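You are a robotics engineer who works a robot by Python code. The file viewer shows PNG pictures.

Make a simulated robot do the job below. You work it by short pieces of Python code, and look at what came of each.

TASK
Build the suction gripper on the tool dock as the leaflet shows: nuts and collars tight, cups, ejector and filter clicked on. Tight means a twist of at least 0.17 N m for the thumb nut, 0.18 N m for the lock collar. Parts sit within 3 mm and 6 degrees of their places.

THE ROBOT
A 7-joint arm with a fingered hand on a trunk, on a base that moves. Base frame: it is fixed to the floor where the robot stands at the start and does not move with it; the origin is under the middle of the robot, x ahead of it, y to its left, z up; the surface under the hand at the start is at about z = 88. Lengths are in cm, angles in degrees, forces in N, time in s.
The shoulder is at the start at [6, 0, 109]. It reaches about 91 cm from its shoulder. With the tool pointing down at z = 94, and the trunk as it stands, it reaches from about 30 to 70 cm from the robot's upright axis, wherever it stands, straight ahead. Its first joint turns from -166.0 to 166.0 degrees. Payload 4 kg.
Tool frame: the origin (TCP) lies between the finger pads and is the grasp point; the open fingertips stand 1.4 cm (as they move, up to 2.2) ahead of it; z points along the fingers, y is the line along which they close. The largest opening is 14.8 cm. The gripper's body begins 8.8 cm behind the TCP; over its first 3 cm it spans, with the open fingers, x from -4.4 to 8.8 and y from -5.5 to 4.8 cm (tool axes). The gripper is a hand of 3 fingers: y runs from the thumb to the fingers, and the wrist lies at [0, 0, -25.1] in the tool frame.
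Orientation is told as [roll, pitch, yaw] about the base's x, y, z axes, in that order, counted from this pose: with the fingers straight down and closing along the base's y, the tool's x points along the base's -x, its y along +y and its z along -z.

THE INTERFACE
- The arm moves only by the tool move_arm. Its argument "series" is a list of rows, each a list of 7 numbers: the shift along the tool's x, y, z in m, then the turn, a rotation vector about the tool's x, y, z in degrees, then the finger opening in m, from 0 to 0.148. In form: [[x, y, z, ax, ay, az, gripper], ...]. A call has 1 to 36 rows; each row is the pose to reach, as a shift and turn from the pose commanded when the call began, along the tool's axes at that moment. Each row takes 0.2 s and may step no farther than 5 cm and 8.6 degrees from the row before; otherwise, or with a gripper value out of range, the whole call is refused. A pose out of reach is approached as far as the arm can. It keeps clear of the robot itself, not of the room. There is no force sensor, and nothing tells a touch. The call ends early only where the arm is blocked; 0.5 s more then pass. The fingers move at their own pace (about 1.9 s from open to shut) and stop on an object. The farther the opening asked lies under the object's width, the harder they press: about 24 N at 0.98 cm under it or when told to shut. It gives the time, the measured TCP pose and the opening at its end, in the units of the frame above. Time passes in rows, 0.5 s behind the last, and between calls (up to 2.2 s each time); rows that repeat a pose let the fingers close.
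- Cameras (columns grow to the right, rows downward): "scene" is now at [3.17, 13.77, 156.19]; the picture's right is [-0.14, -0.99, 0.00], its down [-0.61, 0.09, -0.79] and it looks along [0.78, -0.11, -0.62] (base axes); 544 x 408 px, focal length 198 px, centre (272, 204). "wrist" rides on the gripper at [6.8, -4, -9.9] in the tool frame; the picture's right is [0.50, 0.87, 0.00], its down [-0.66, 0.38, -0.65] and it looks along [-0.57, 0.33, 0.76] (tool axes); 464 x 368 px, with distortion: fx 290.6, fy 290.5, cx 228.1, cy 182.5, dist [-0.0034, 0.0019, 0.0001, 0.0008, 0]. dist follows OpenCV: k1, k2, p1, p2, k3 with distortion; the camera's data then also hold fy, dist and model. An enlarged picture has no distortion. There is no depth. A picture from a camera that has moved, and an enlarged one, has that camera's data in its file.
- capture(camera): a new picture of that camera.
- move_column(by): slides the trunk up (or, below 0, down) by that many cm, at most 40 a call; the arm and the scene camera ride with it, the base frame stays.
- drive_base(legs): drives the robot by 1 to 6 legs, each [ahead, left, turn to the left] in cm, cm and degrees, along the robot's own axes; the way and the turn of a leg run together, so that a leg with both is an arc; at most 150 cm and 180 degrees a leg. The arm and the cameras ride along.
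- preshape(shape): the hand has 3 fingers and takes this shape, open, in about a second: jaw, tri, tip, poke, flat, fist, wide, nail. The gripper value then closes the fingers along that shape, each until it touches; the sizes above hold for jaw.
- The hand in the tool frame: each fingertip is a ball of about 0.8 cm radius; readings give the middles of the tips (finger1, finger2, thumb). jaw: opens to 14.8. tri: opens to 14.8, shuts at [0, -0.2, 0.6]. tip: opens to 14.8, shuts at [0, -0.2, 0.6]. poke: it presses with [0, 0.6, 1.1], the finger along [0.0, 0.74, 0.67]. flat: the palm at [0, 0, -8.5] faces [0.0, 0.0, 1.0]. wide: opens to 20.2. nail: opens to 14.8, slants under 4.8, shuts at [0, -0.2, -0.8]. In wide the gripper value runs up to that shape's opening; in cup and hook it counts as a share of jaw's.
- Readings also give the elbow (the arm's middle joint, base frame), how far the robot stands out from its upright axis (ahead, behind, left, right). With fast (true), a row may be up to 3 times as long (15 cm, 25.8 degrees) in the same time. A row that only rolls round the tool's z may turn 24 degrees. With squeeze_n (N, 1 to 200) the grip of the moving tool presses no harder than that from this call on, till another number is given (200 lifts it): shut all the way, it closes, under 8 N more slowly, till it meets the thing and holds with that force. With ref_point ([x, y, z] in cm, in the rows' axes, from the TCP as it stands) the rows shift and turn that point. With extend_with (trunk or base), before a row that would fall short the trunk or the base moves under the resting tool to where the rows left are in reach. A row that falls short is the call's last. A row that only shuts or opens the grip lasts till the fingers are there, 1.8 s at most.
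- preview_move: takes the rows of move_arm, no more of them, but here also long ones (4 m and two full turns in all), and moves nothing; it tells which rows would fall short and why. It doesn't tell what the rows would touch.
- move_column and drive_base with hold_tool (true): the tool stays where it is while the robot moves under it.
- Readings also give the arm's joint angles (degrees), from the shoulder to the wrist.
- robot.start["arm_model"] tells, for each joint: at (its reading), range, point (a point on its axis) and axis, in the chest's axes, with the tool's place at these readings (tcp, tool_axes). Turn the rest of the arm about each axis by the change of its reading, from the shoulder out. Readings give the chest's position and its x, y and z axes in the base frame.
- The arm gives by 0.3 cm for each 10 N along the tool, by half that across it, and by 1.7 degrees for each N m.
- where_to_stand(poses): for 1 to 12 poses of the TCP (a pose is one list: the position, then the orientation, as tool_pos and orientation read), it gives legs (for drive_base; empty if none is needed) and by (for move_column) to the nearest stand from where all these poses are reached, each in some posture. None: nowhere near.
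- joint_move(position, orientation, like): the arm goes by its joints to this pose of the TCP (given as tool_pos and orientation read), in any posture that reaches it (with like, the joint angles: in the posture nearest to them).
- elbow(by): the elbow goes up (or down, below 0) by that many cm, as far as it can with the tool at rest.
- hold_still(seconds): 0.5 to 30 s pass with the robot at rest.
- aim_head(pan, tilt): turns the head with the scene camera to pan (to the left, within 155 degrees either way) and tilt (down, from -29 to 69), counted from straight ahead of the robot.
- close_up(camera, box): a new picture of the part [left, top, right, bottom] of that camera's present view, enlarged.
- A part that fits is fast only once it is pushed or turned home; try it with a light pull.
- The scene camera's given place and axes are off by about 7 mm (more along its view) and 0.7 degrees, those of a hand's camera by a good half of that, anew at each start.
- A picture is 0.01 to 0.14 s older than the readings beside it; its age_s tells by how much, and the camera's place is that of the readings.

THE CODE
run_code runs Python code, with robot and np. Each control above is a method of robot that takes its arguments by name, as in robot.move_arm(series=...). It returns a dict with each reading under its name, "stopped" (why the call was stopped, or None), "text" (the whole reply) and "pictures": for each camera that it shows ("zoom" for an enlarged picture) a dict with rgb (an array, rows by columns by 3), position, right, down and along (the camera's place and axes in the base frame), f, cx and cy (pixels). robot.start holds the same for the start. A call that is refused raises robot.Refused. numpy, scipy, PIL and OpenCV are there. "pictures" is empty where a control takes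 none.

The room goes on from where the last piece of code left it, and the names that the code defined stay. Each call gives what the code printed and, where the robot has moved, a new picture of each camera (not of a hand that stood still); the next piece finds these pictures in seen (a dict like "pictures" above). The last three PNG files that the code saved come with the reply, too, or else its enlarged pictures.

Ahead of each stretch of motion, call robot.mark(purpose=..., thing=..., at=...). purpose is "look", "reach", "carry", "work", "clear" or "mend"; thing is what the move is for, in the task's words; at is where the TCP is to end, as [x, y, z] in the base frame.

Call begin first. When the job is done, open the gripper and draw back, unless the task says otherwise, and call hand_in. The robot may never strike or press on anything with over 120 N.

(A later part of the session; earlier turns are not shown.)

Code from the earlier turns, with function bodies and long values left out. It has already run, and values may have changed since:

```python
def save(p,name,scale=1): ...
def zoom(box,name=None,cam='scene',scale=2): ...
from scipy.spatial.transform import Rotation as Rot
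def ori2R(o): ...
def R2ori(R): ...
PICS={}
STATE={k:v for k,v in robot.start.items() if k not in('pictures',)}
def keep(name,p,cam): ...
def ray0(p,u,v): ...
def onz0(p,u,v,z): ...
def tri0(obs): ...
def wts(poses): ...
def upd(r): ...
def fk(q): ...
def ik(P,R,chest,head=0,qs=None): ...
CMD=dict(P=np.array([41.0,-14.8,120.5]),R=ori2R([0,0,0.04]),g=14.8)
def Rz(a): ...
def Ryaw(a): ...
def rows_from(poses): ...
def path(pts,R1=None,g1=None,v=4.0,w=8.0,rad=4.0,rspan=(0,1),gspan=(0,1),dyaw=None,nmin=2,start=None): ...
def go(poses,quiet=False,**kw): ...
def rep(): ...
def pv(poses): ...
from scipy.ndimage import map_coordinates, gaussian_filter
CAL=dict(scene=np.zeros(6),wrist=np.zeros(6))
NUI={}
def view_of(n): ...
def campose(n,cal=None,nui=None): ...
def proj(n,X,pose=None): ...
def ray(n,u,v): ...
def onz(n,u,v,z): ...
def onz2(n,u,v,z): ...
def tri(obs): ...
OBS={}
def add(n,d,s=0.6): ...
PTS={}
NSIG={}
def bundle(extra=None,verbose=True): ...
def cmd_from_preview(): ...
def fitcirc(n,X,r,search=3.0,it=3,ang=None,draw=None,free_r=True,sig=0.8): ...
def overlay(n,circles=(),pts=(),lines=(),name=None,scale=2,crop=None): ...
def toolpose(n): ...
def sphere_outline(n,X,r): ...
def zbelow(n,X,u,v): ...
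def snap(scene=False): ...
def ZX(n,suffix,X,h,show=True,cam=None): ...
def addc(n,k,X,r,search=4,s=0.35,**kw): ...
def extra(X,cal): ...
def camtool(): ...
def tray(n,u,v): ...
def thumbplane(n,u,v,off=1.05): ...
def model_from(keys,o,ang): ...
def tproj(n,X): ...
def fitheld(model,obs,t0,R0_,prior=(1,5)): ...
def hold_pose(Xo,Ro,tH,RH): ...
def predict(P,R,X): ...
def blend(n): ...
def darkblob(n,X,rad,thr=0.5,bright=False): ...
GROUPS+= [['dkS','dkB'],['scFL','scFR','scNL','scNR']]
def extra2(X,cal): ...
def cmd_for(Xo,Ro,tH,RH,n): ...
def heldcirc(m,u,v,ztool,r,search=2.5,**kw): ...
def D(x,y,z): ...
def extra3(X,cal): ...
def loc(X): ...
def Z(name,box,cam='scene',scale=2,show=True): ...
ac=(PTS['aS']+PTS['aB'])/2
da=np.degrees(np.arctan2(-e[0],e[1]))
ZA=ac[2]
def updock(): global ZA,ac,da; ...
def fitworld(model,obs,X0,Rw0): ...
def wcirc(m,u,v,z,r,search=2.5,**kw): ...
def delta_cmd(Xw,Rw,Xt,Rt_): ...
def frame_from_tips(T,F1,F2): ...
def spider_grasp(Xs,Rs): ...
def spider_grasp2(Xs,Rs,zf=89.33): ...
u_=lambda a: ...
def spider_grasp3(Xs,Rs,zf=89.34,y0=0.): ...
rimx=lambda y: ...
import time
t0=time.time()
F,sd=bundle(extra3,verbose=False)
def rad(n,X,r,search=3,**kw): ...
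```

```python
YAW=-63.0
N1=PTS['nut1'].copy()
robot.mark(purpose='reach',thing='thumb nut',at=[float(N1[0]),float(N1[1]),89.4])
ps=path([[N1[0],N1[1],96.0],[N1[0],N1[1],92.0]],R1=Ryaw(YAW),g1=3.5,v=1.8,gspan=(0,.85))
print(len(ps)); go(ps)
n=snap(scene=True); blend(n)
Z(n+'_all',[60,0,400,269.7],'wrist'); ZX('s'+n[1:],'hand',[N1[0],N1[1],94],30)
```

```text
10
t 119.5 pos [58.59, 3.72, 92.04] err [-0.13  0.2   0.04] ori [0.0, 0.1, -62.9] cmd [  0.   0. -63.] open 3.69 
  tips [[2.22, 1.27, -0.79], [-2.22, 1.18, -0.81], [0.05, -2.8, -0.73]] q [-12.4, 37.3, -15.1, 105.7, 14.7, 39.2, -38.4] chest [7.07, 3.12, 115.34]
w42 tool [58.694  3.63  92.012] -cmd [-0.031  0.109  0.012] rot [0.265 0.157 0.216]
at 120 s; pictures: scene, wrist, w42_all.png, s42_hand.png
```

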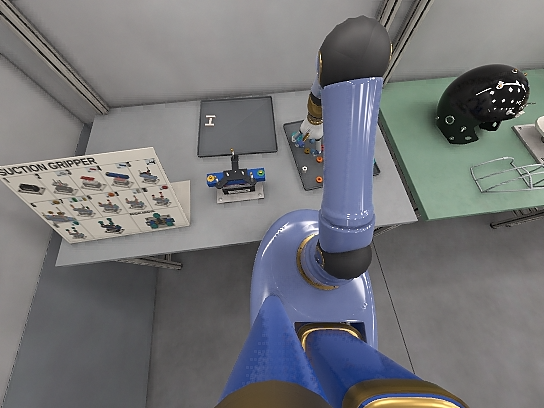

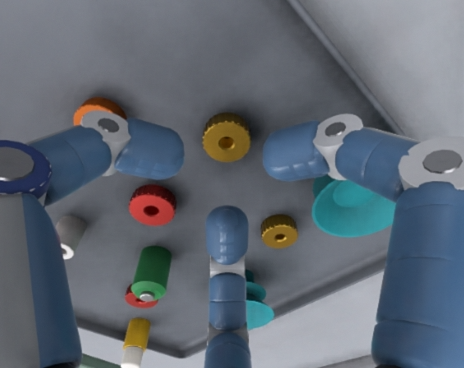

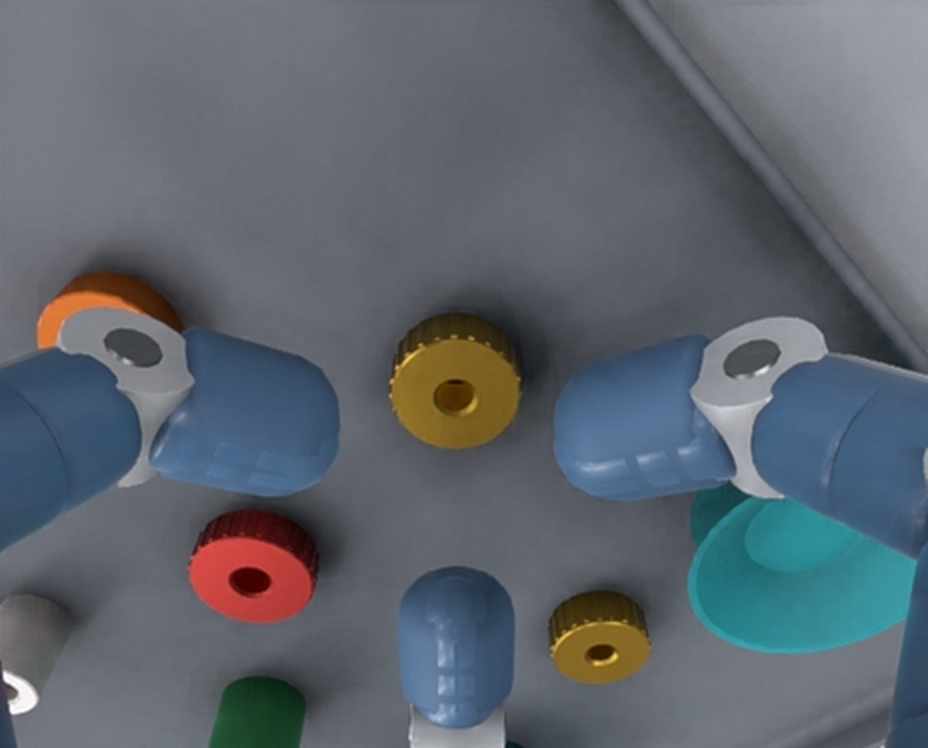

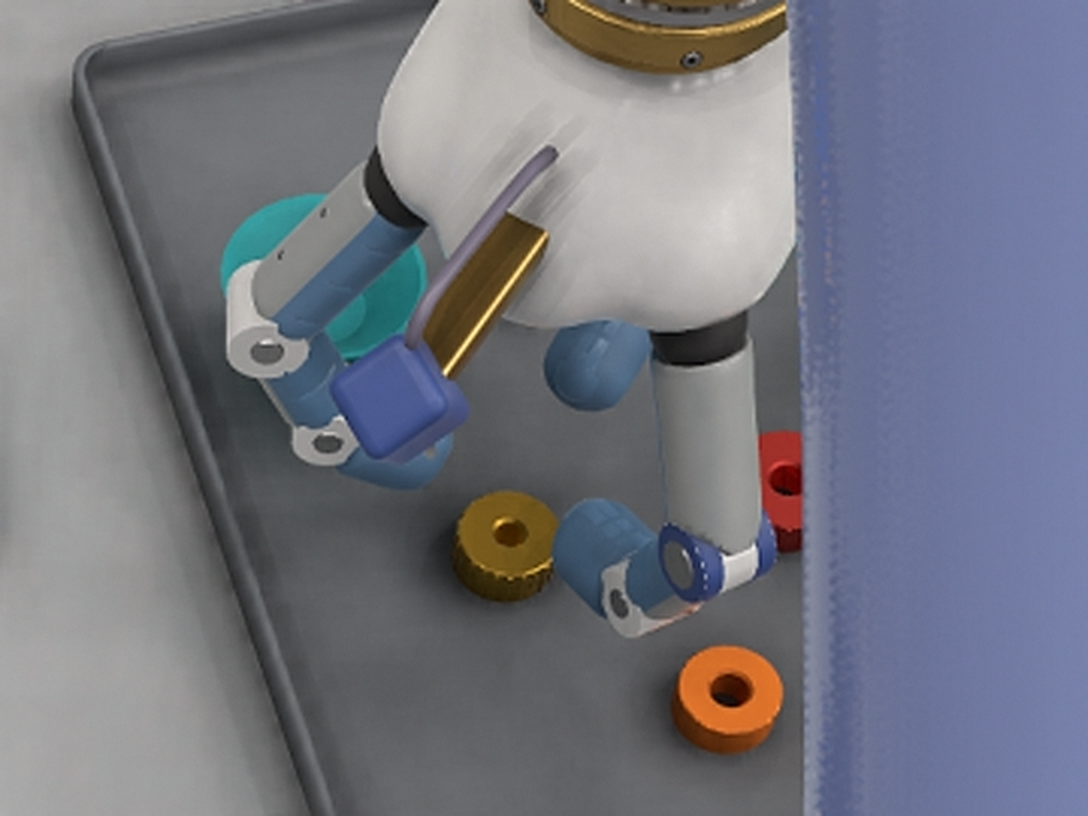

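```python
Z('w42_mid',[150,90,310,216.9],'wrist'); Z('s42_tips',[300,130,330,152.5],'scene')
# finger joints from the wrist picture (pins lie ~1.0 beside the finger plane)
def pin(n,u,v,az,side):
    C,d=tray(n,u/2,v/2); e=np.array([np.cos(np.radians(az)),np.sin(np.radians(az)),0]); nrm=np.array([-e[1],e[0],0])
    s=(side-C@nrm)/(d@nrm); X=C+d*s; return round(X@e,2),round(X[2],2)
# finger1 at tool azimuth 30, thumb at -90
print('f1 DIP',pin('w42_all',752,360,30,-1.0),'thumb DIP',pin('w42_all',133,348,-90,1.0))
print('f1 PIP',pin('w42',443*2,160*2,30,-1.2),'thumb PIP',pin('w42',10*2,162*2,-90,1.2))
```

```text
f1 DIP (np.float64(4.59), np.float64(-1.85)) thumb DIP (np.float64(4.88), np.float64(-1.71))
f1 PIP (np.float64(6.19), np.float64(-4.8)) thumb PIP (np.float64(6.15), np.float64(-4.74))
at 120 s; pictures: w42_mid.png, s42_tips.png
```

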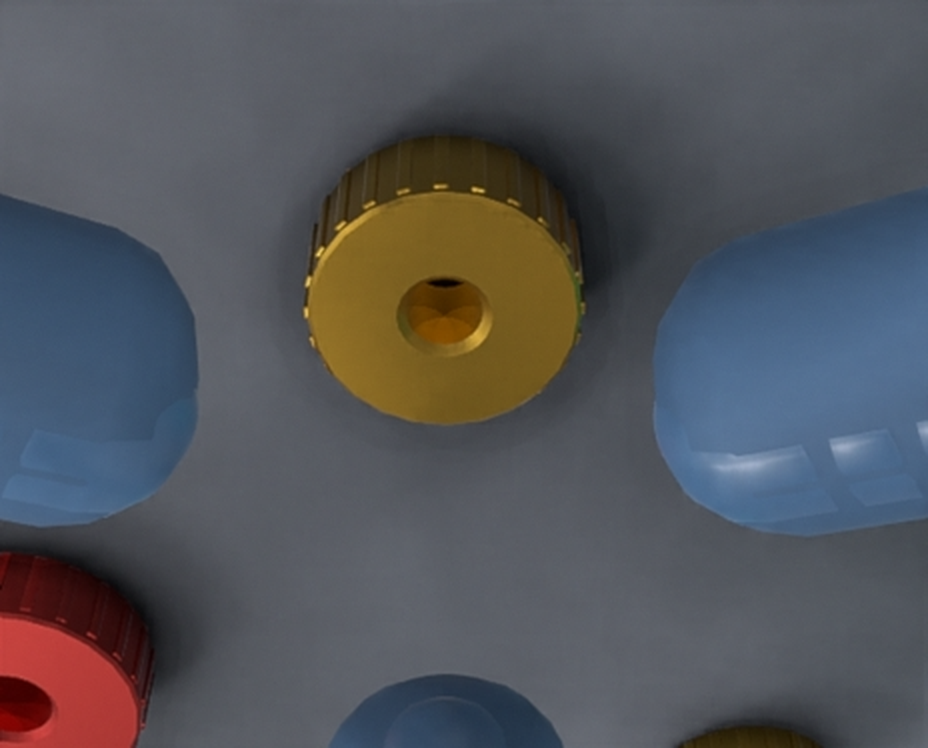

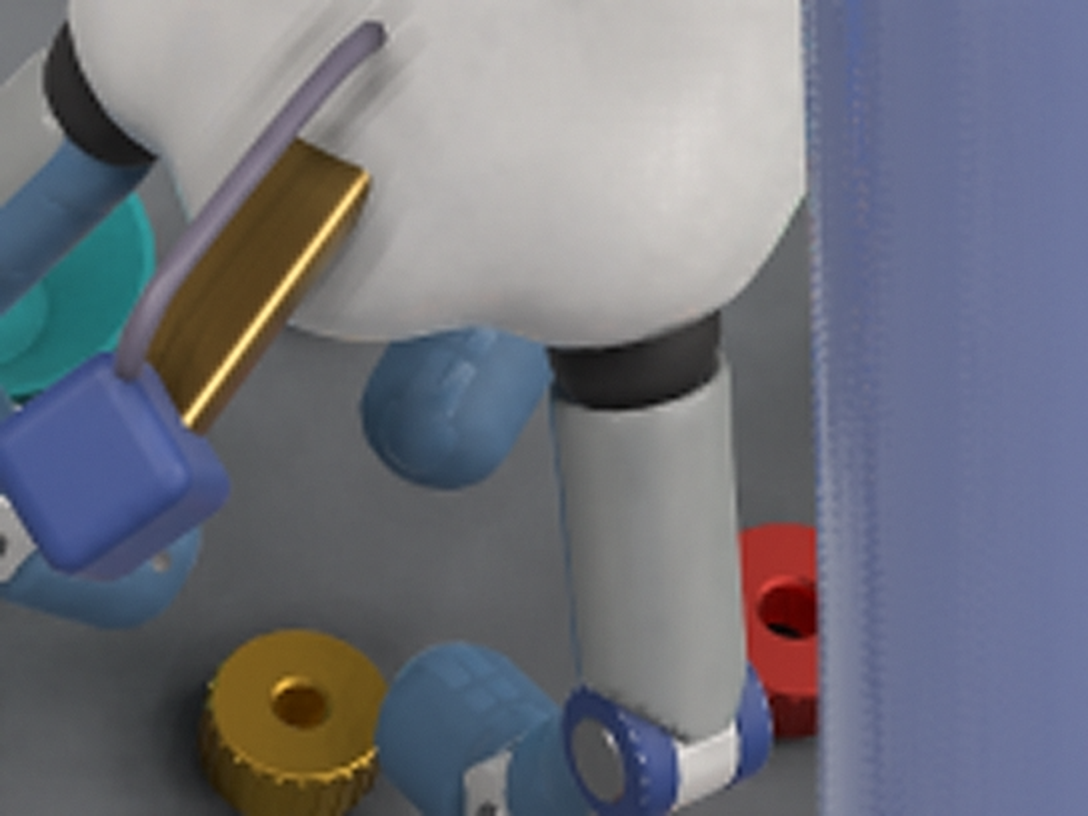

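```python
c,r=rad('w42_mid',PTS['nut1'],.40,6); c2,r2=rad('w42_mid',PTS['nut1'],1.17,5)
P,R=toolpose('w42'); print('tool',P,'nut in tool',(c-P)@R,(c2-P)@R)
for k,uv in dict(colB=(250,580),nut2=(600,653)).items(): print(k,onz2('w42_all',*uv,PTS[k][2]),PTS[k])
# tips in the picture
for t in STATE['fingertips']: print(2*tproj('w42_all',np.array(t)))
```

```text
w42_mid [58.72  3.52 89.48] -> [58.76  3.51 89.48] r 0.350 rms 0.48 used 0.61
w42_mid [58.72  3.52 89.48] -> [58.8   3.49 89.48] r 1.191 rms 0.38 used 0.76
tool [58.683  3.598 92.013] nut in tool [-0.121  0.025  2.529] [-0.152  0.055  2.529]
colB [60.371 -3.177 89.385] [60.319 -3.125 89.385]
nut2 [66.975  2.331 89.486] [66.916  2.392 89.486]
[610.909 438.217]
[452.814 618.101]
[285.053 428.959]
at 120 s; pictures: none, as the robot has not moved
```

```python
Pg=CMD['P']+[0.13,-0.08,0]; Pg[2]=88.65
robot.mark(purpose='reach',thing='thumb nut',at=Pg.tolist())
go(path([Pg],v=1.0))
n=snap(scene=True); blend(n)
Z(n+'_mid',[130,120,330,278.6],'wrist'); ZX('s'+n[1:],'hand',[N1[0],N1[1],90],20)
```

```text
t 121.1 pos [58.92, 3.48, 88.74] err [0.07 0.04 0.09] ori [-0.1, 0.1, -62.9] cmd [  0.   0. -63.] open 3.53 
  tips [[2.22, 1.27, -0.79], [-2.22, 1.18, -0.81], [0.06, -2.63, -0.81]] q [-11.0, 41.5, -13.5, 105.2, 15.8, 35.4, -39.4] chest [7.07, 3.12, 115.34]
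w43 tool [58.906  3.549 88.76 ] -cmd [0.052 0.109 0.11 ] rot [0.111 0.278 0.267]
at 121 s; pictures: scene, wrist, w43_mid.png, s43_hand.png
```

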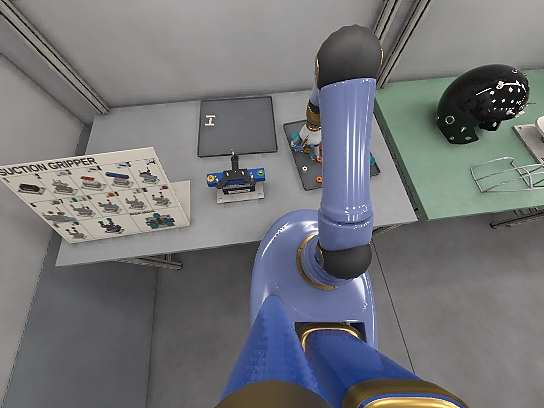

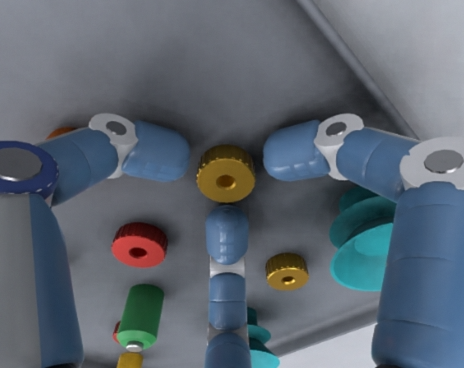

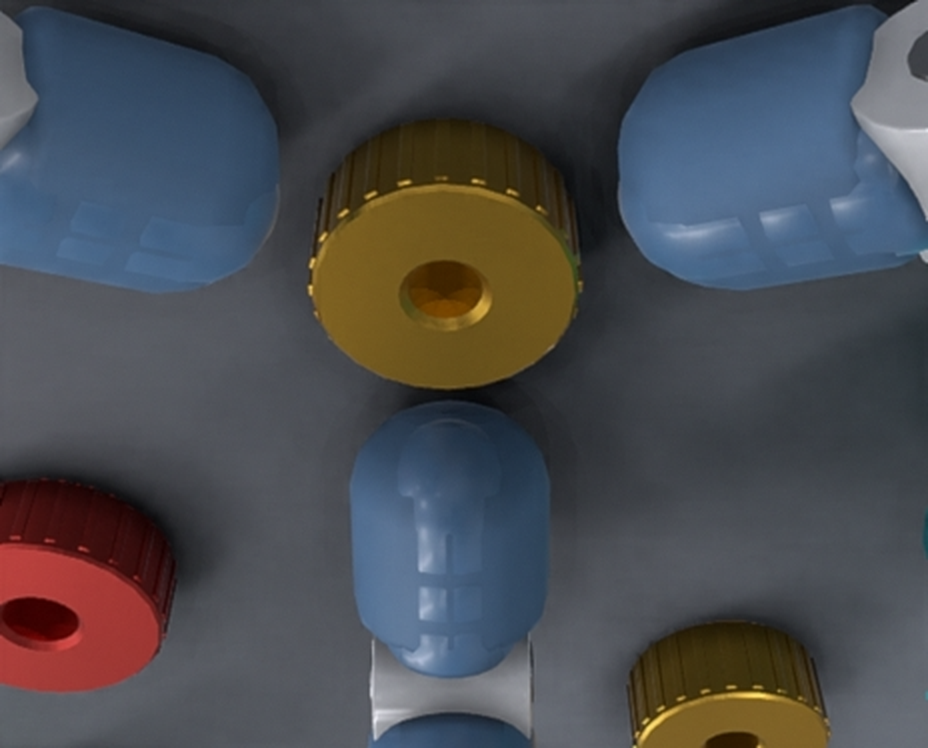

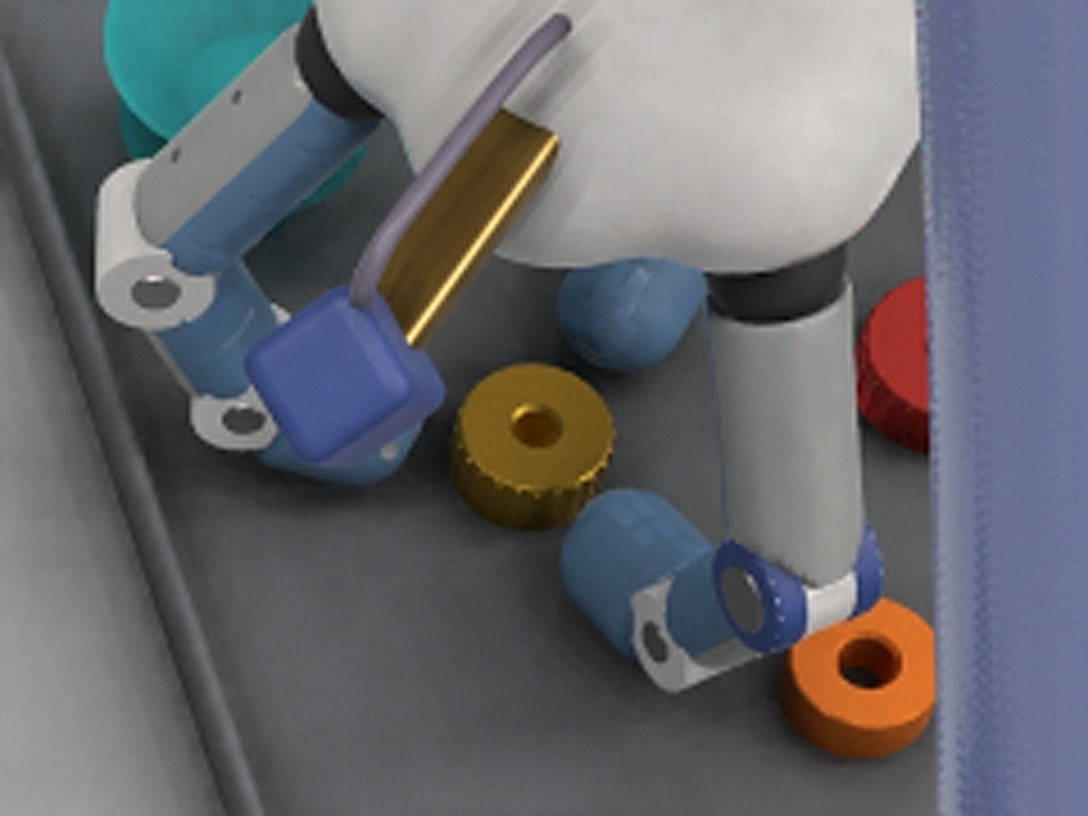

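```python
c2,r2=rad('w43_mid',PTS['nut1'],1.19,5); P,R=toolpose('w43'); print('nut in tool',(c2-P)@R)
Pg=CMD['P']+[-0.03,0.0,-0.3]
go([(Pg,CMD['R'],3.5)])
n=snap(scene=False); blend(n)
Z(n+'_mid',[130,120,330,278.6],'wrist')
c2,r2=rad(n+'_mid',PTS['nut1'],1.19,5); P,R=toolpose(n); print('nut in tool',(c2-P)@R)
```

```text
w43_mid [58.72  3.52 89.48] -> [58.78  3.5  89.48] r 1.191 rms 0.36 used 0.76
nut in tool [ 0.069 -0.08  -0.783]
t 121.5 pos [58.82, 3.47, 88.47] err [-0.    0.03  0.12] ori [-0.1, 0.1, -62.9] cmd [  0.   0. -63.] open 3.54 
  tips [[2.22, 1.27, -0.79], [-2.22, 1.18, -0.81], [0.06, -2.63, -0.81]] q [-10.9, 41.9, -13.4, 105.2, 15.8, 35.0, -39.5] chest [7.08, 3.12, 115.34]
w44 tool [58.894  3.654 88.425] -cmd [0.07  0.214 0.075] rot [0.191 0.18  0.277]
w44_mid [58.72  3.52 89.48] -> [58.74  3.51 89.48] r 1.193 rms 0.31 used 0.78
nut in tool [ 0.058 -0.091 -1.085]
at 121 s; pictures: scene, wrist, w44_mid.png
```

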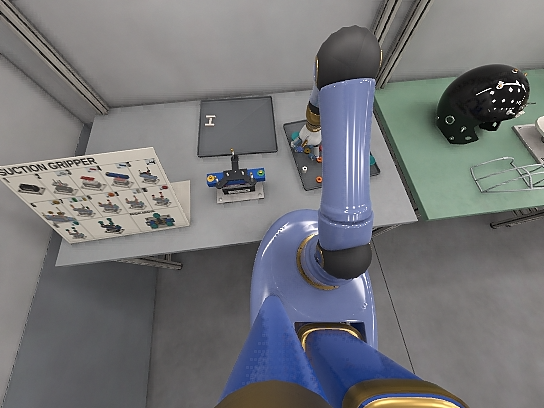

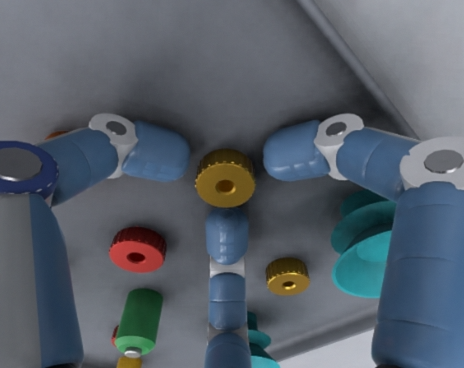

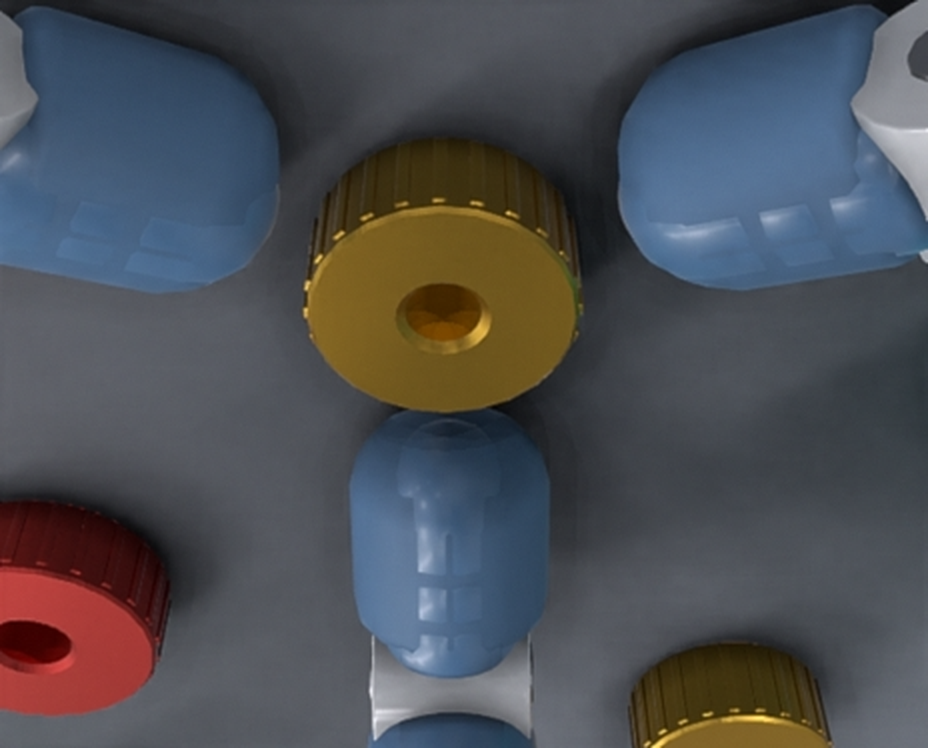

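```python
def bottom_z(n,c,r,z0,span=50,search=5):
    """height of the lower edge of an upright cylinder with axis through c"""
    C=campose(n)[0]; a0=np.degrees(np.arctan2(C[1]-c[1],C[0]-c[0])); ang=np.arange(a0-span,a0+span+1,4.)
    im=gaussian_filter(np.asarray(PICS[n]['rgb'],float),(1,1,0)); zs=np.arange(z0-.35,z0+.35,.01); sc=[]
    th=np.radians(ang)
    def samp(z):
        uv=proj(n,np.stack([c[0]+r*np.cos(th),c[1]+r*np.sin(th),0*th+z],1)); return np.stack([map_coordinates(im[...,k],[uv[:,1]-.5,uv[:,0]-.5],order=1,mode='nearest') for k in range(3)],-1)
    for z in zs: sc.append(np.linalg.norm(samp(z+.02)-samp(z-.02),axis=1).mean())
    return zs[int(np.argmax(sc))]
print(bottom_z('w44_mid',c2,1.19,88.5), bottom_z('w44_mid',c2,1.22,88.5))
c3,_=rad('w42_mid',PTS['nut1'],1.19,5); print(bottom_z('w42_mid',c3,1.19,88.5))
for k,r in dict(or3=1.193,colB=1.39).items():
    c3,_=rad('w41_nut',PTS[k],r,3); print(k,bottom_z('w41_nut',c3,r,88.5))
c3,_=rad('w41_far',PTS['wh2'],.895,3); print(bottom_z('w41_far',c3,.895,88.5))
```

```text
88.47000000000017 88.5200000000002
w42_mid [58.72  3.52 89.48] -> [58.8   3.49 89.48] r 1.191 rms 0.39 used 0.76
88.46000000000016
w41_nut [54.57 -1.28 89.27] -> [54.6  -1.33 89.27] r 1.193 rms 0.19 used 1.00
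or3 88.43000000000015
w41_nut [60.32 -3.12 89.38] -> [60.37 -3.16 89.38] r 1.379 rms 0.34 used 0.97
colB 88.45000000000016
w41_far [58.94 -9.5  90.68] -> [58.98 -9.54 90.68] r 0.894 rms 0.27 used 1.00
88.45000000000016
at 121 s; pictures: none, as the robot has not moved
```

```python
Pg=CMD['P']+[0,0,-0.1]
go([(Pg,CMD['R'],3.5),(Pg,CMD['R'],0.0)],squeeze_n=6)
n=snap(scene=False); blend(n)
Z(n+'_mid',[130,120,330,278.6],'wrist')
c2,r2=rad(n+'_mid',PTS['nut1'],1.19,5); P,R=toolpose(n); print('nut in tool',(c2-P)@R)
```

```text
t 122.5 pos [58.82, 3.47, 88.46] err [-0.    0.03  0.21] ori [0.0, 0.1, -62.9] cmd [  0.   0. -63.] open 2.04 
  tips [[1.59, 0.88, -0.79], [-1.56, 0.88, -0.81], [0.0, -1.85, -0.84]] q [-10.9, 41.9, -13.4, 105.2, 15.9, 35.0, -39.4] chest [7.05, 3.12, 115.35]
w45 tool [58.883  3.661 88.412] -cmd [0.059 0.22  0.162] rot [0.176 0.127 0.27 ]
w45_mid [58.72  3.52 89.48] -> [58.79  3.57 89.48] r 1.186 rms 0.33 used 0.67
nut in tool [ 0.084 -0.016 -1.14 ]
at 122 s; pictures: scene, wrist, w45_mid.png
```

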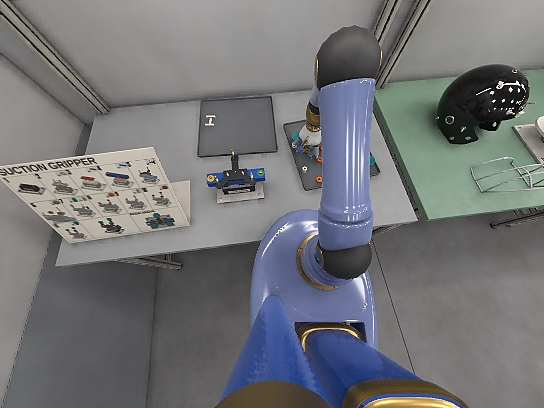

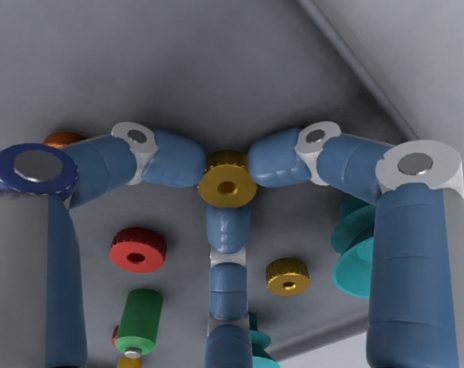

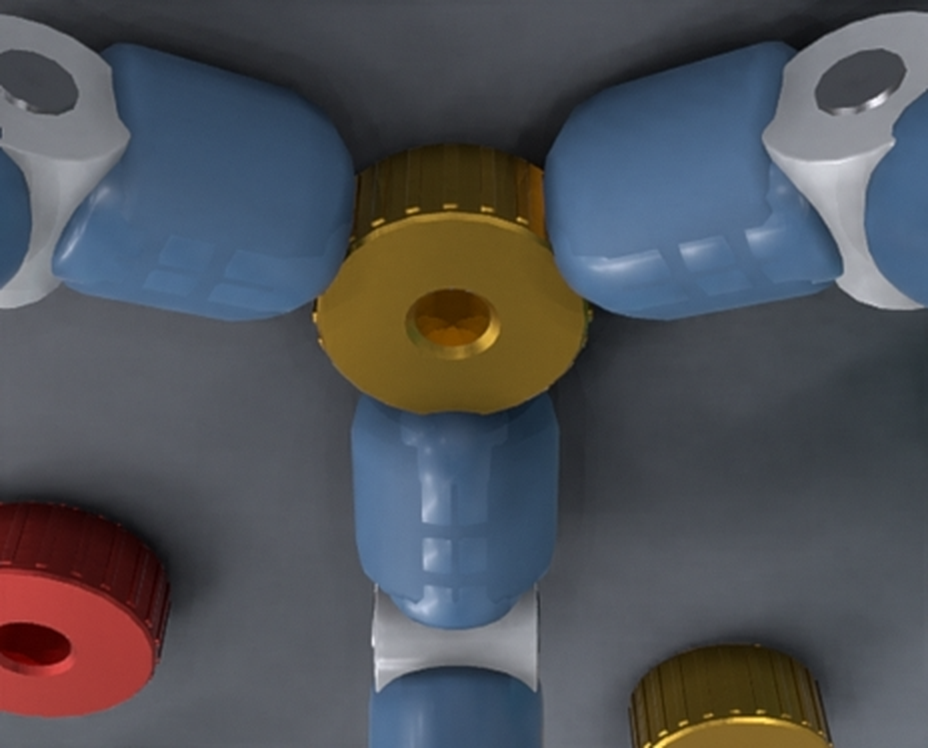

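```python
print('w45 f1 DIP',pin('w45_mid',860,82,30,-1.0),'th DIP',pin('w45_mid',33,82,-90,1.0))
print('w45 f1 PIP',pin('w45',415*2,163*2,30,-1.2),'th PIP',pin('w45',36*2,166*2,-90,1.2))
print('w41 f1 DIP',pin('w41_all',887,168,30,-1.0),'th DIP',pin('w41_all',51,184,-90,1.0))
Z('w45_l',[0,100,200,258.6],'wrist'); Z('w45_r',[264,100,464,258.6],'wrist')
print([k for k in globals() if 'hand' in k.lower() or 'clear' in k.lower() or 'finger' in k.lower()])
```

```text
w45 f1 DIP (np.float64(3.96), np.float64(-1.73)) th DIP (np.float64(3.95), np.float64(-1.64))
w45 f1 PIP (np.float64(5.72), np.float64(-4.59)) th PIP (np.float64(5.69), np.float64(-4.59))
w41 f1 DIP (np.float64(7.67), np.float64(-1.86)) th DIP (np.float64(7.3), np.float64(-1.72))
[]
at 122 s; pictures: w45_l.png, w45_r.png
```

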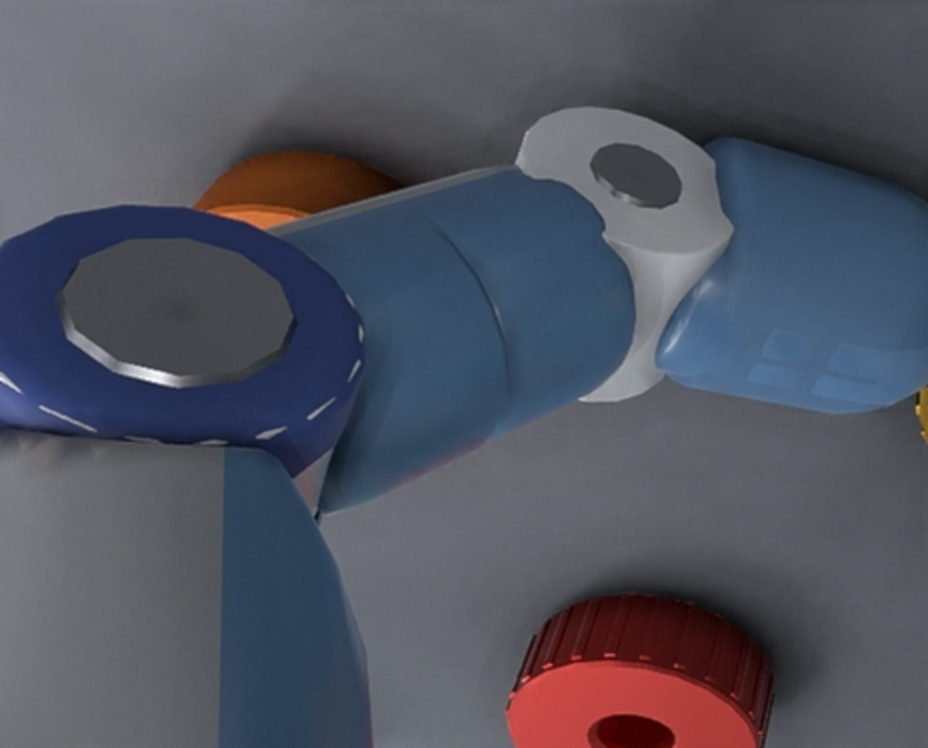

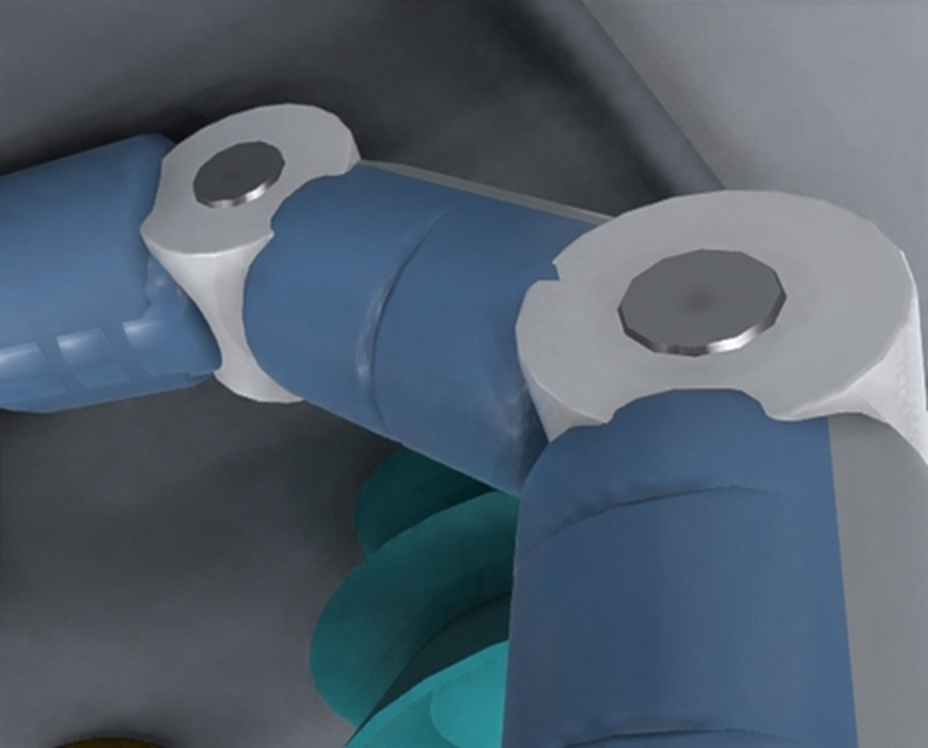

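```python
for nm,pts,side in [('PIP',[(702,299),(517,335),(730,190),(910,265),(600,225),(850,213)],-1.15),('DIP',[(238,172),(290,104),(353,135),(142,232),(165,155)],-1.0)]:
    q=np.array([pin('w45_r',u,v,30,side) for u,v in pts]); print(nm,q[0],np.linalg.norm(q[1:]-q[0],axis=1).round(2))
MCP=np.array([3.3,-9.6])
def finger2d(g,shape):
    r=g/2+0.8
    if shape=='nail':
        k=np.clip((8.0-g)/(8.0-4.8),0,1)
    else: k=0
    tip=np.array([r,0.6-1.4*k]); lean=np.interp(r,[2,5,8.2],[0.75,0.4,-0.7]); dip=np.array([r+lean*(1-k)+2.1*k,-1.8])
    L1=np.linalg.norm(np.array([5.7,-4.6])-MCP); L2=3.35; d=dip-MCP; L=min(np.linalg.norm(d),L1+L2-1e-3); e=d/np.linalg.norm(d)
    a=(L1*L1-L2*L2+L*L)/(2*L); h=np.sqrt(max(L1*L1-a*a,0)); pip=MCP+a*e+h*np.array([e[1],-e[0]])
    return tip,dip,pip
for g,s in [(2.04,'nail'),(3.5,'nail'),(2.1,'jaw'),(3.2,'jaw'),(7,'jaw')]: print(g,s,np.round(finger2d(g,s),2).tolist())
def hand_spheres(P,R,g,shape):
    tip,dip,pip=finger2d(g,shape); S=[]
    for az in (30,150,-90):
        e=np.array([np.cos(np.radians(az)),np.sin(np.radians(az)),0]); f=lambda p:e*p[0]+[0,0,p[1]]
        for a,b,ra,rb,k in [(tip,dip,.85,1.05,5),(dip,pip,1.05,1.2,7),(pip,MCP,1.2,1.2,7)]:
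            for t in np.linspace(0,1,k): S.append(np.r_[f(a+(b-a)*t),ra+(rb-ra)*t])
    S.append([6.8,-4,-10.5,2.2]); S.append([0,0,-12.5,4.0]); S=np.array(S)
    return P+S[:,:3]@R.T,S[:,3]
STEM=dict(A=D(6.6,0,103.75),B=D(-3.3,-5.72,103.75),C=D(-3.3,5.72,103.75))
OBST={'stem'+k:(v[:2],.36,98,103.75) for k,v in STEM.items()}
OBST.update(portG=(PTS['RG'][:2],.6,97,98.7),portY=(PTS['RY'][:2],.45,97,98.7))
def clear(poses,shape,skip=(),show=3):
    best={}
    for i,(P,R,g) in enumerate(poses):
        X,r=hand_spheres(np.array(P),R,g,shape)
        for k,(c,rr,z0,z1) in OBST.items():
            if k in skip: continue
            dr=np.linalg.norm(X[:,:2]-c,axis=1)-rr; dz=np.maximum(X[:,2]-z1,z0-X[:,2])
            d=np.where((dr>0)&(dz>0),np.hypot(dr,dz),np.maximum(dr,dz))-r
            if k not in best or d.min()<best[k][0]: best[k]=(round(float(d.min()),2),i)
    o=sorted(best.items(),key=lambda kv:kv[1][0])[:show]
    return o
SR=PTS['sR'].copy(); SL=PTS['sL'].copy()
for shape,g,z in [('nail',2.05,99.8),('nail',3.2,99.8),('nail',3.2,98.4),('jaw',2.1,99.7),('jaw',3.2,99.7)]:
    print(shape,g,z,[(y,clear([([SR[0],SR[1],z],Ryaw(y),g)],shape,show=1)[0][1][0]) for y in range(-55,-146,-5)])
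```

```text
PIP [ 5.74 -4.55] [0.84 0.78 0.81 0.79 0.77]
DIP [ 3.97 -1.7 ] [0.71 0.79 0.78 0.73]
2.04 nail [[1.82, -0.8], [3.92, -1.8], [5.73, -4.62]]
3.5 nail [[2.55, -0.8], [4.65, -1.8], [6.11, -4.82]]
2.1 jaw [[1.85, 0.6], [2.6, -1.8], [4.86, -4.28]]
3.2 jaw [[2.4, 0.6], [3.1, -1.8], [5.22, -4.4]]
7 jaw [[4.3, 0.6], [4.78, -1.8], [6.16, -4.85]]
nail 2.05 99.8 [(-55, -0.21), (-60, 0.18), (-65, 0.56), (-70, 0.92), (-75, 1.27), (-80, 1.61), (-85, 1.92), (-90, 2.18), (-95, 1.69), (-100, 1.23), (-105, 0.79), (-110, 0.41), (-115, 0.13), (-120, -0.0), (-125, 0.05), (-130, 0.27), (-135, 0.43), (-140, 0.05), (-145, -0.34)]
nail 3.2 99.8 [(-55, -0.16), (-60, 0.23), (-65, 0.62), (-70, 0.98), (-75, 1.32), (-80, 1.67), (-85, 1.97), (-90, 2.15), (-95, 1.65), (-100, 1.17), (-105, 0.71), (-110, 0.3), (-115, -0.02), (-120, -0.17), (-125, -0.11), (-130, 0.15), (-135, 0.48), (-140, 0.1), (-145, -0.29)]
nail 3.2 98.4 [(-55, -0.16), (-60, 0.23), (-65, 0.62), (-70, 0.98), (-75, 1.32), (-80, 1.67), (-85, 1.89), (-90, 1.58), (-95, 1.32), (-100, 1.05), (-105, 0.55), (-110, 0.08), (-115, -0.3), (-120, -0.51), (-125, -0.42), (-130, -0.1), (-135, 0.34), (-140, 0.1), (-145, -0.29)]
jaw 2.1 99.7 [(-55, -0.29), (-60, 0.1), (-65, 0.48), (-70, 0.83), (-75, 1.18), (-80, 1.51), (-85, 1.81), (-90, 2.1), (-95, 1.91), (-100, 1.54), (-105, 1.22), (-110, 0.95), (-115, 0.77), (-120, 0.68), (-125, 0.72), (-130, 0.71), (-135, 0.35), (-140, -0.03), (-145, -0.42)]
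jaw 3.2 99.7 [(-55, -0.26), (-60, 0.13), (-65, 0.5), (-70, 0.86), (-75, 1.21), (-80, 1.54), (-85, 1.84), (-90, 2.13), (-95, 1.78), (-100, 1.37), (-105, 0.99), (-110, 0.68), (-115, 0.45), (-120, 0.35), (-125, 0.39), (-130, 0.56), (-135, 0.38), (-140, -0.0), (-145, -0.39)]
at 122 s; pictures: none, as the robot has not moved
```

```python
def carry(pts,R1=None,lift=2.4,v=4.0,rad=4.0,rspan=(0.05,0.85),dyaw=None,g=0.0):
    P0=CMD['P'].copy(); R0=CMD['R']
    first=[(P0+[0,0,h],R0,g) for h in (0.35,1.1)]
    return first+path([P0+[0,0,lift+2.5]]+pts,R1=R1,g1=g,v=v,rad=rad,rspan=rspan,dyaw=dyaw,start=(first[-1][0],R0,g))
Ph=np.array([SR[0],SR[1]-0.1,102.45])
ps=carry([[53,11,106.0],[SR[0],SR[1]-.1,107.2],Ph],R1=Ryaw(-66),rad=[4,6,2.5])
print(len(ps),clear([(p,R,2.05) for p,R,g in ps],'nail'))
for p,R,g in ps: print(p.round(2),end=' ')
pv(ps)
```

```text
16 [('stemB', (0.63, 15)), ('stemA', (4.42, 15)), ('stemC', (4.61, 15))]
[58.82  3.44 88.6 ] [58.82  3.44 89.35] [58.82  3.45 90.  ] [58.68  3.63 91.95] [57.95  4.57 94.98] [56.55  6.39 98.16] [ 55.12   8.24 101.31] [ 53.5   10.49 104.06] [ 51.56  13.4  105.79] [ 49.51  16.68 106.39] [ 47.46  20.02 106.62] [ 45.41  23.36 106.85] [ 43.36  26.7  107.06] [ 42.25  28.51 105.07] [ 42.24  28.52 103.1 ] [ 42.24  28.52 102.45] 16 rows; every row is in reach
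fingertips at the last pose, as now bent (base frame): [[42.4, 30.4, 103.3], [43.6, 27.6, 103.3], [40.5, 27.8, 103.3]]
at 122 s; pictures: scene, wrist
```

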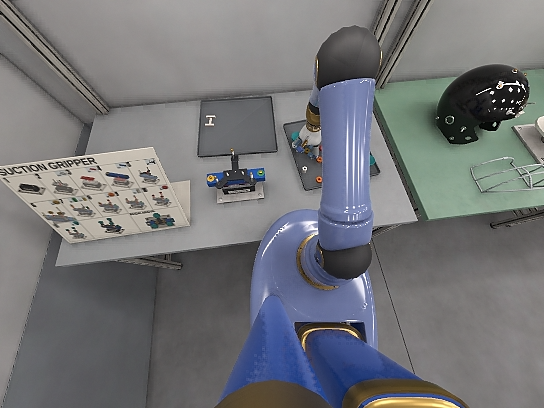

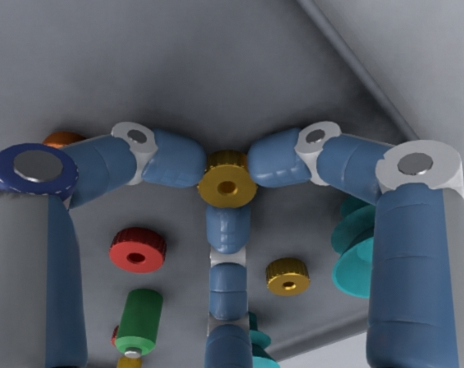

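```python
def flow(pts,R1=None,g1=None,v=4.2,a=1.0,a0=None,a1=None,w=8.0,rad=4.0,rspan=(0,1),gspan=(0,1),dyaw=0.,start=None):
    """rounded polyline with limited acceleration (cm per row^2); turn and fingers run on the way"""
    P0,Ra,g0=(CMD['P'],CMD['R'],CMD['g']) if start is None else start
    R1=Ra if R1 is None else R1; g1=g0 if g1 is None else g1; a0=a0 or a; a1=a1 or a
    W=[np.array(P0,float)]+[np.array(p,float) for p in pts]; Q=[W[0]]
    for i in range(1,len(W)-1):
        p,q=W[i]-W[i-1],W[i+1]-W[i]; lp,lq=np.linalg.norm(p),np.linalg.norm(q); ra=rad[i-1] if hasattr(rad,'__len__') else rad
        r_=min(ra,lp*(0.9 if i==1 else .5),lq*(0.9 if i==len(W)-2 else .5)); A,B=W[i]-p/lp*r_,W[i]+q/lq*r_
        for t in np.linspace(0,1,40): Q.append((1-t)**2*A+2*t*(1-t)*W[i]+t*t*B)
    Q.append(W[-1]); Q=np.array(Q); s0=np.r_[0,np.cumsum(np.linalg.norm(np.diff(Q,axis=0),axis=1)+1e-9)]; L=s0[-1]
    s=np.linspace(0,L,400); X=np.stack([np.interp(s,s0,Q[:,k]) for k in range(3)],1); ds=s[1]
    T=np.gradient(X,ds,axis=0); kap=gaussian_filter(np.linalg.norm(np.gradient(T,ds,axis=0),axis=1),3)
    rv=Rot.from_matrix((Rz(dyaw)@Ra).T@R1).as_rotvec(); ang=abs(dyaw)+np.degrees(np.linalg.norm(rv))
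    sm=lambda x:np.clip(x,0,1); u=s/L
    vm=np.minimum(v,np.sqrt(1.6*a/np.maximum(kap,1e-6)))
    if ang>0: vm=np.where((u>=rspan[0]-.02)&(u<=rspan[1]+.02),np.minimum(vm,w*0.97*L*(rspan[1]-rspan[0])/ang),vm)
    vm[0]=vm[-1]=0
    for i in range(1,400): vm[i]=min(vm[i],np.sqrt(vm[i-1]**2+2*(a0 if s[i]<3 else a)*ds))
    for i in range(398,-1,-1): vm[i]=min(vm[i],np.sqrt(vm[i+1]**2+2*(a1 if L-s[i]<3 else a)*ds))
    t=np.r_[0,np.cumsum(2*ds/(vm[1:]+vm[:-1]))]; n=max(1,int(np.ceil(t[-1]-0.15))); uu=np.interp(np.arange(1,n+1)/n*t[-1],t,u)
    out=[]
    for x in uu:
        xr=sm((x-rspan[0])/(rspan[1]-rspan[0])); xg=sm((x-gspan[0])/(gspan[1]-gspan[0]))
        out.append((np.array([np.interp(x*L,s0,Q[:,k]) for k in range(3)]),Rz(dyaw*xr)@Ra@Rot.from_rotvec(rv*xr).as_matrix(),g0+(g1-g0)*xg))
    return out
P0=CMD['P'].copy()
ps=flow([P0+[0,0,6],[53,11,106.0],[SR[0],SR[1]-.1,107.4],Ph],R1=Ryaw(-66),rad=[3.5,6,2.8],a0=0.45,a1=0.7,rspan=(.1,.8))
print(len(ps),clear([(p,R,2.05) for p,R,g in ps],'nail'))
for p,R,g in ps: print(p.round(1),end=' ')
robot.mark(purpose='carry',thing='thumb nut',at=[float(SR[0]),float(SR[1]),99.8])
go(ps)
n=snap(scene=True); blend(n)
Z(n+'_mid',[130,70,330,228.6],'wrist'); Z(n+'_all',[40,0,420,301.4],'wrist'); ZX('s'+n[1:],'dock',D(0,-2,101),25)
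```

```text
18 [('stemB', (0.63, 17)), ('stemA', (4.42, 17)), ('stemC', (4.61, 17))]
[58.8  3.4 88.5] [58.8  3.4 89.1] [58.8  3.4 90.2] [58.8  3.5 91.8] [58.5  3.9 94.2] [57.4  5.3 97.1] [ 55.8   7.3 100.3] [ 54.1   9.6 103.4] [ 52.1  12.5 105.5] [ 50.   15.9 106.4] [ 47.8  19.5 106.7] [ 45.7  22.9 107. ] [ 44.   25.7 107.2] [ 42.8  27.6 107. ] [ 42.3  28.4 105.5] [ 42.2  28.5 103.8] [ 42.2  28.5 102.8] [ 42.2  28.5 102.4] t 126.4 pos [42.22, 28.61, 102.54] err [-0.02  0.09  0.09] ori [0.0, 0.1, -66.1] cmd [  0.   0. -66.] open 2.14 
  tips [[1.65, 0.77, -0.86], [-1.4, 0.86, -0.86], [-0.01, -1.85, -0.83]] q [-49.8, 15.6, -9.8, 117.4, 3.6, 47.2, 14.0] chest [7.07, 3.14, 115.35]
w46 tool [ 42.151  28.67  102.531] -cmd [-0.093  0.147  0.081] rot [ 0.068 -0.061  0.002]
at 126 s; pictures: scene, wrist, w46_mid.png, w46_all.png, s46_dock.png
```

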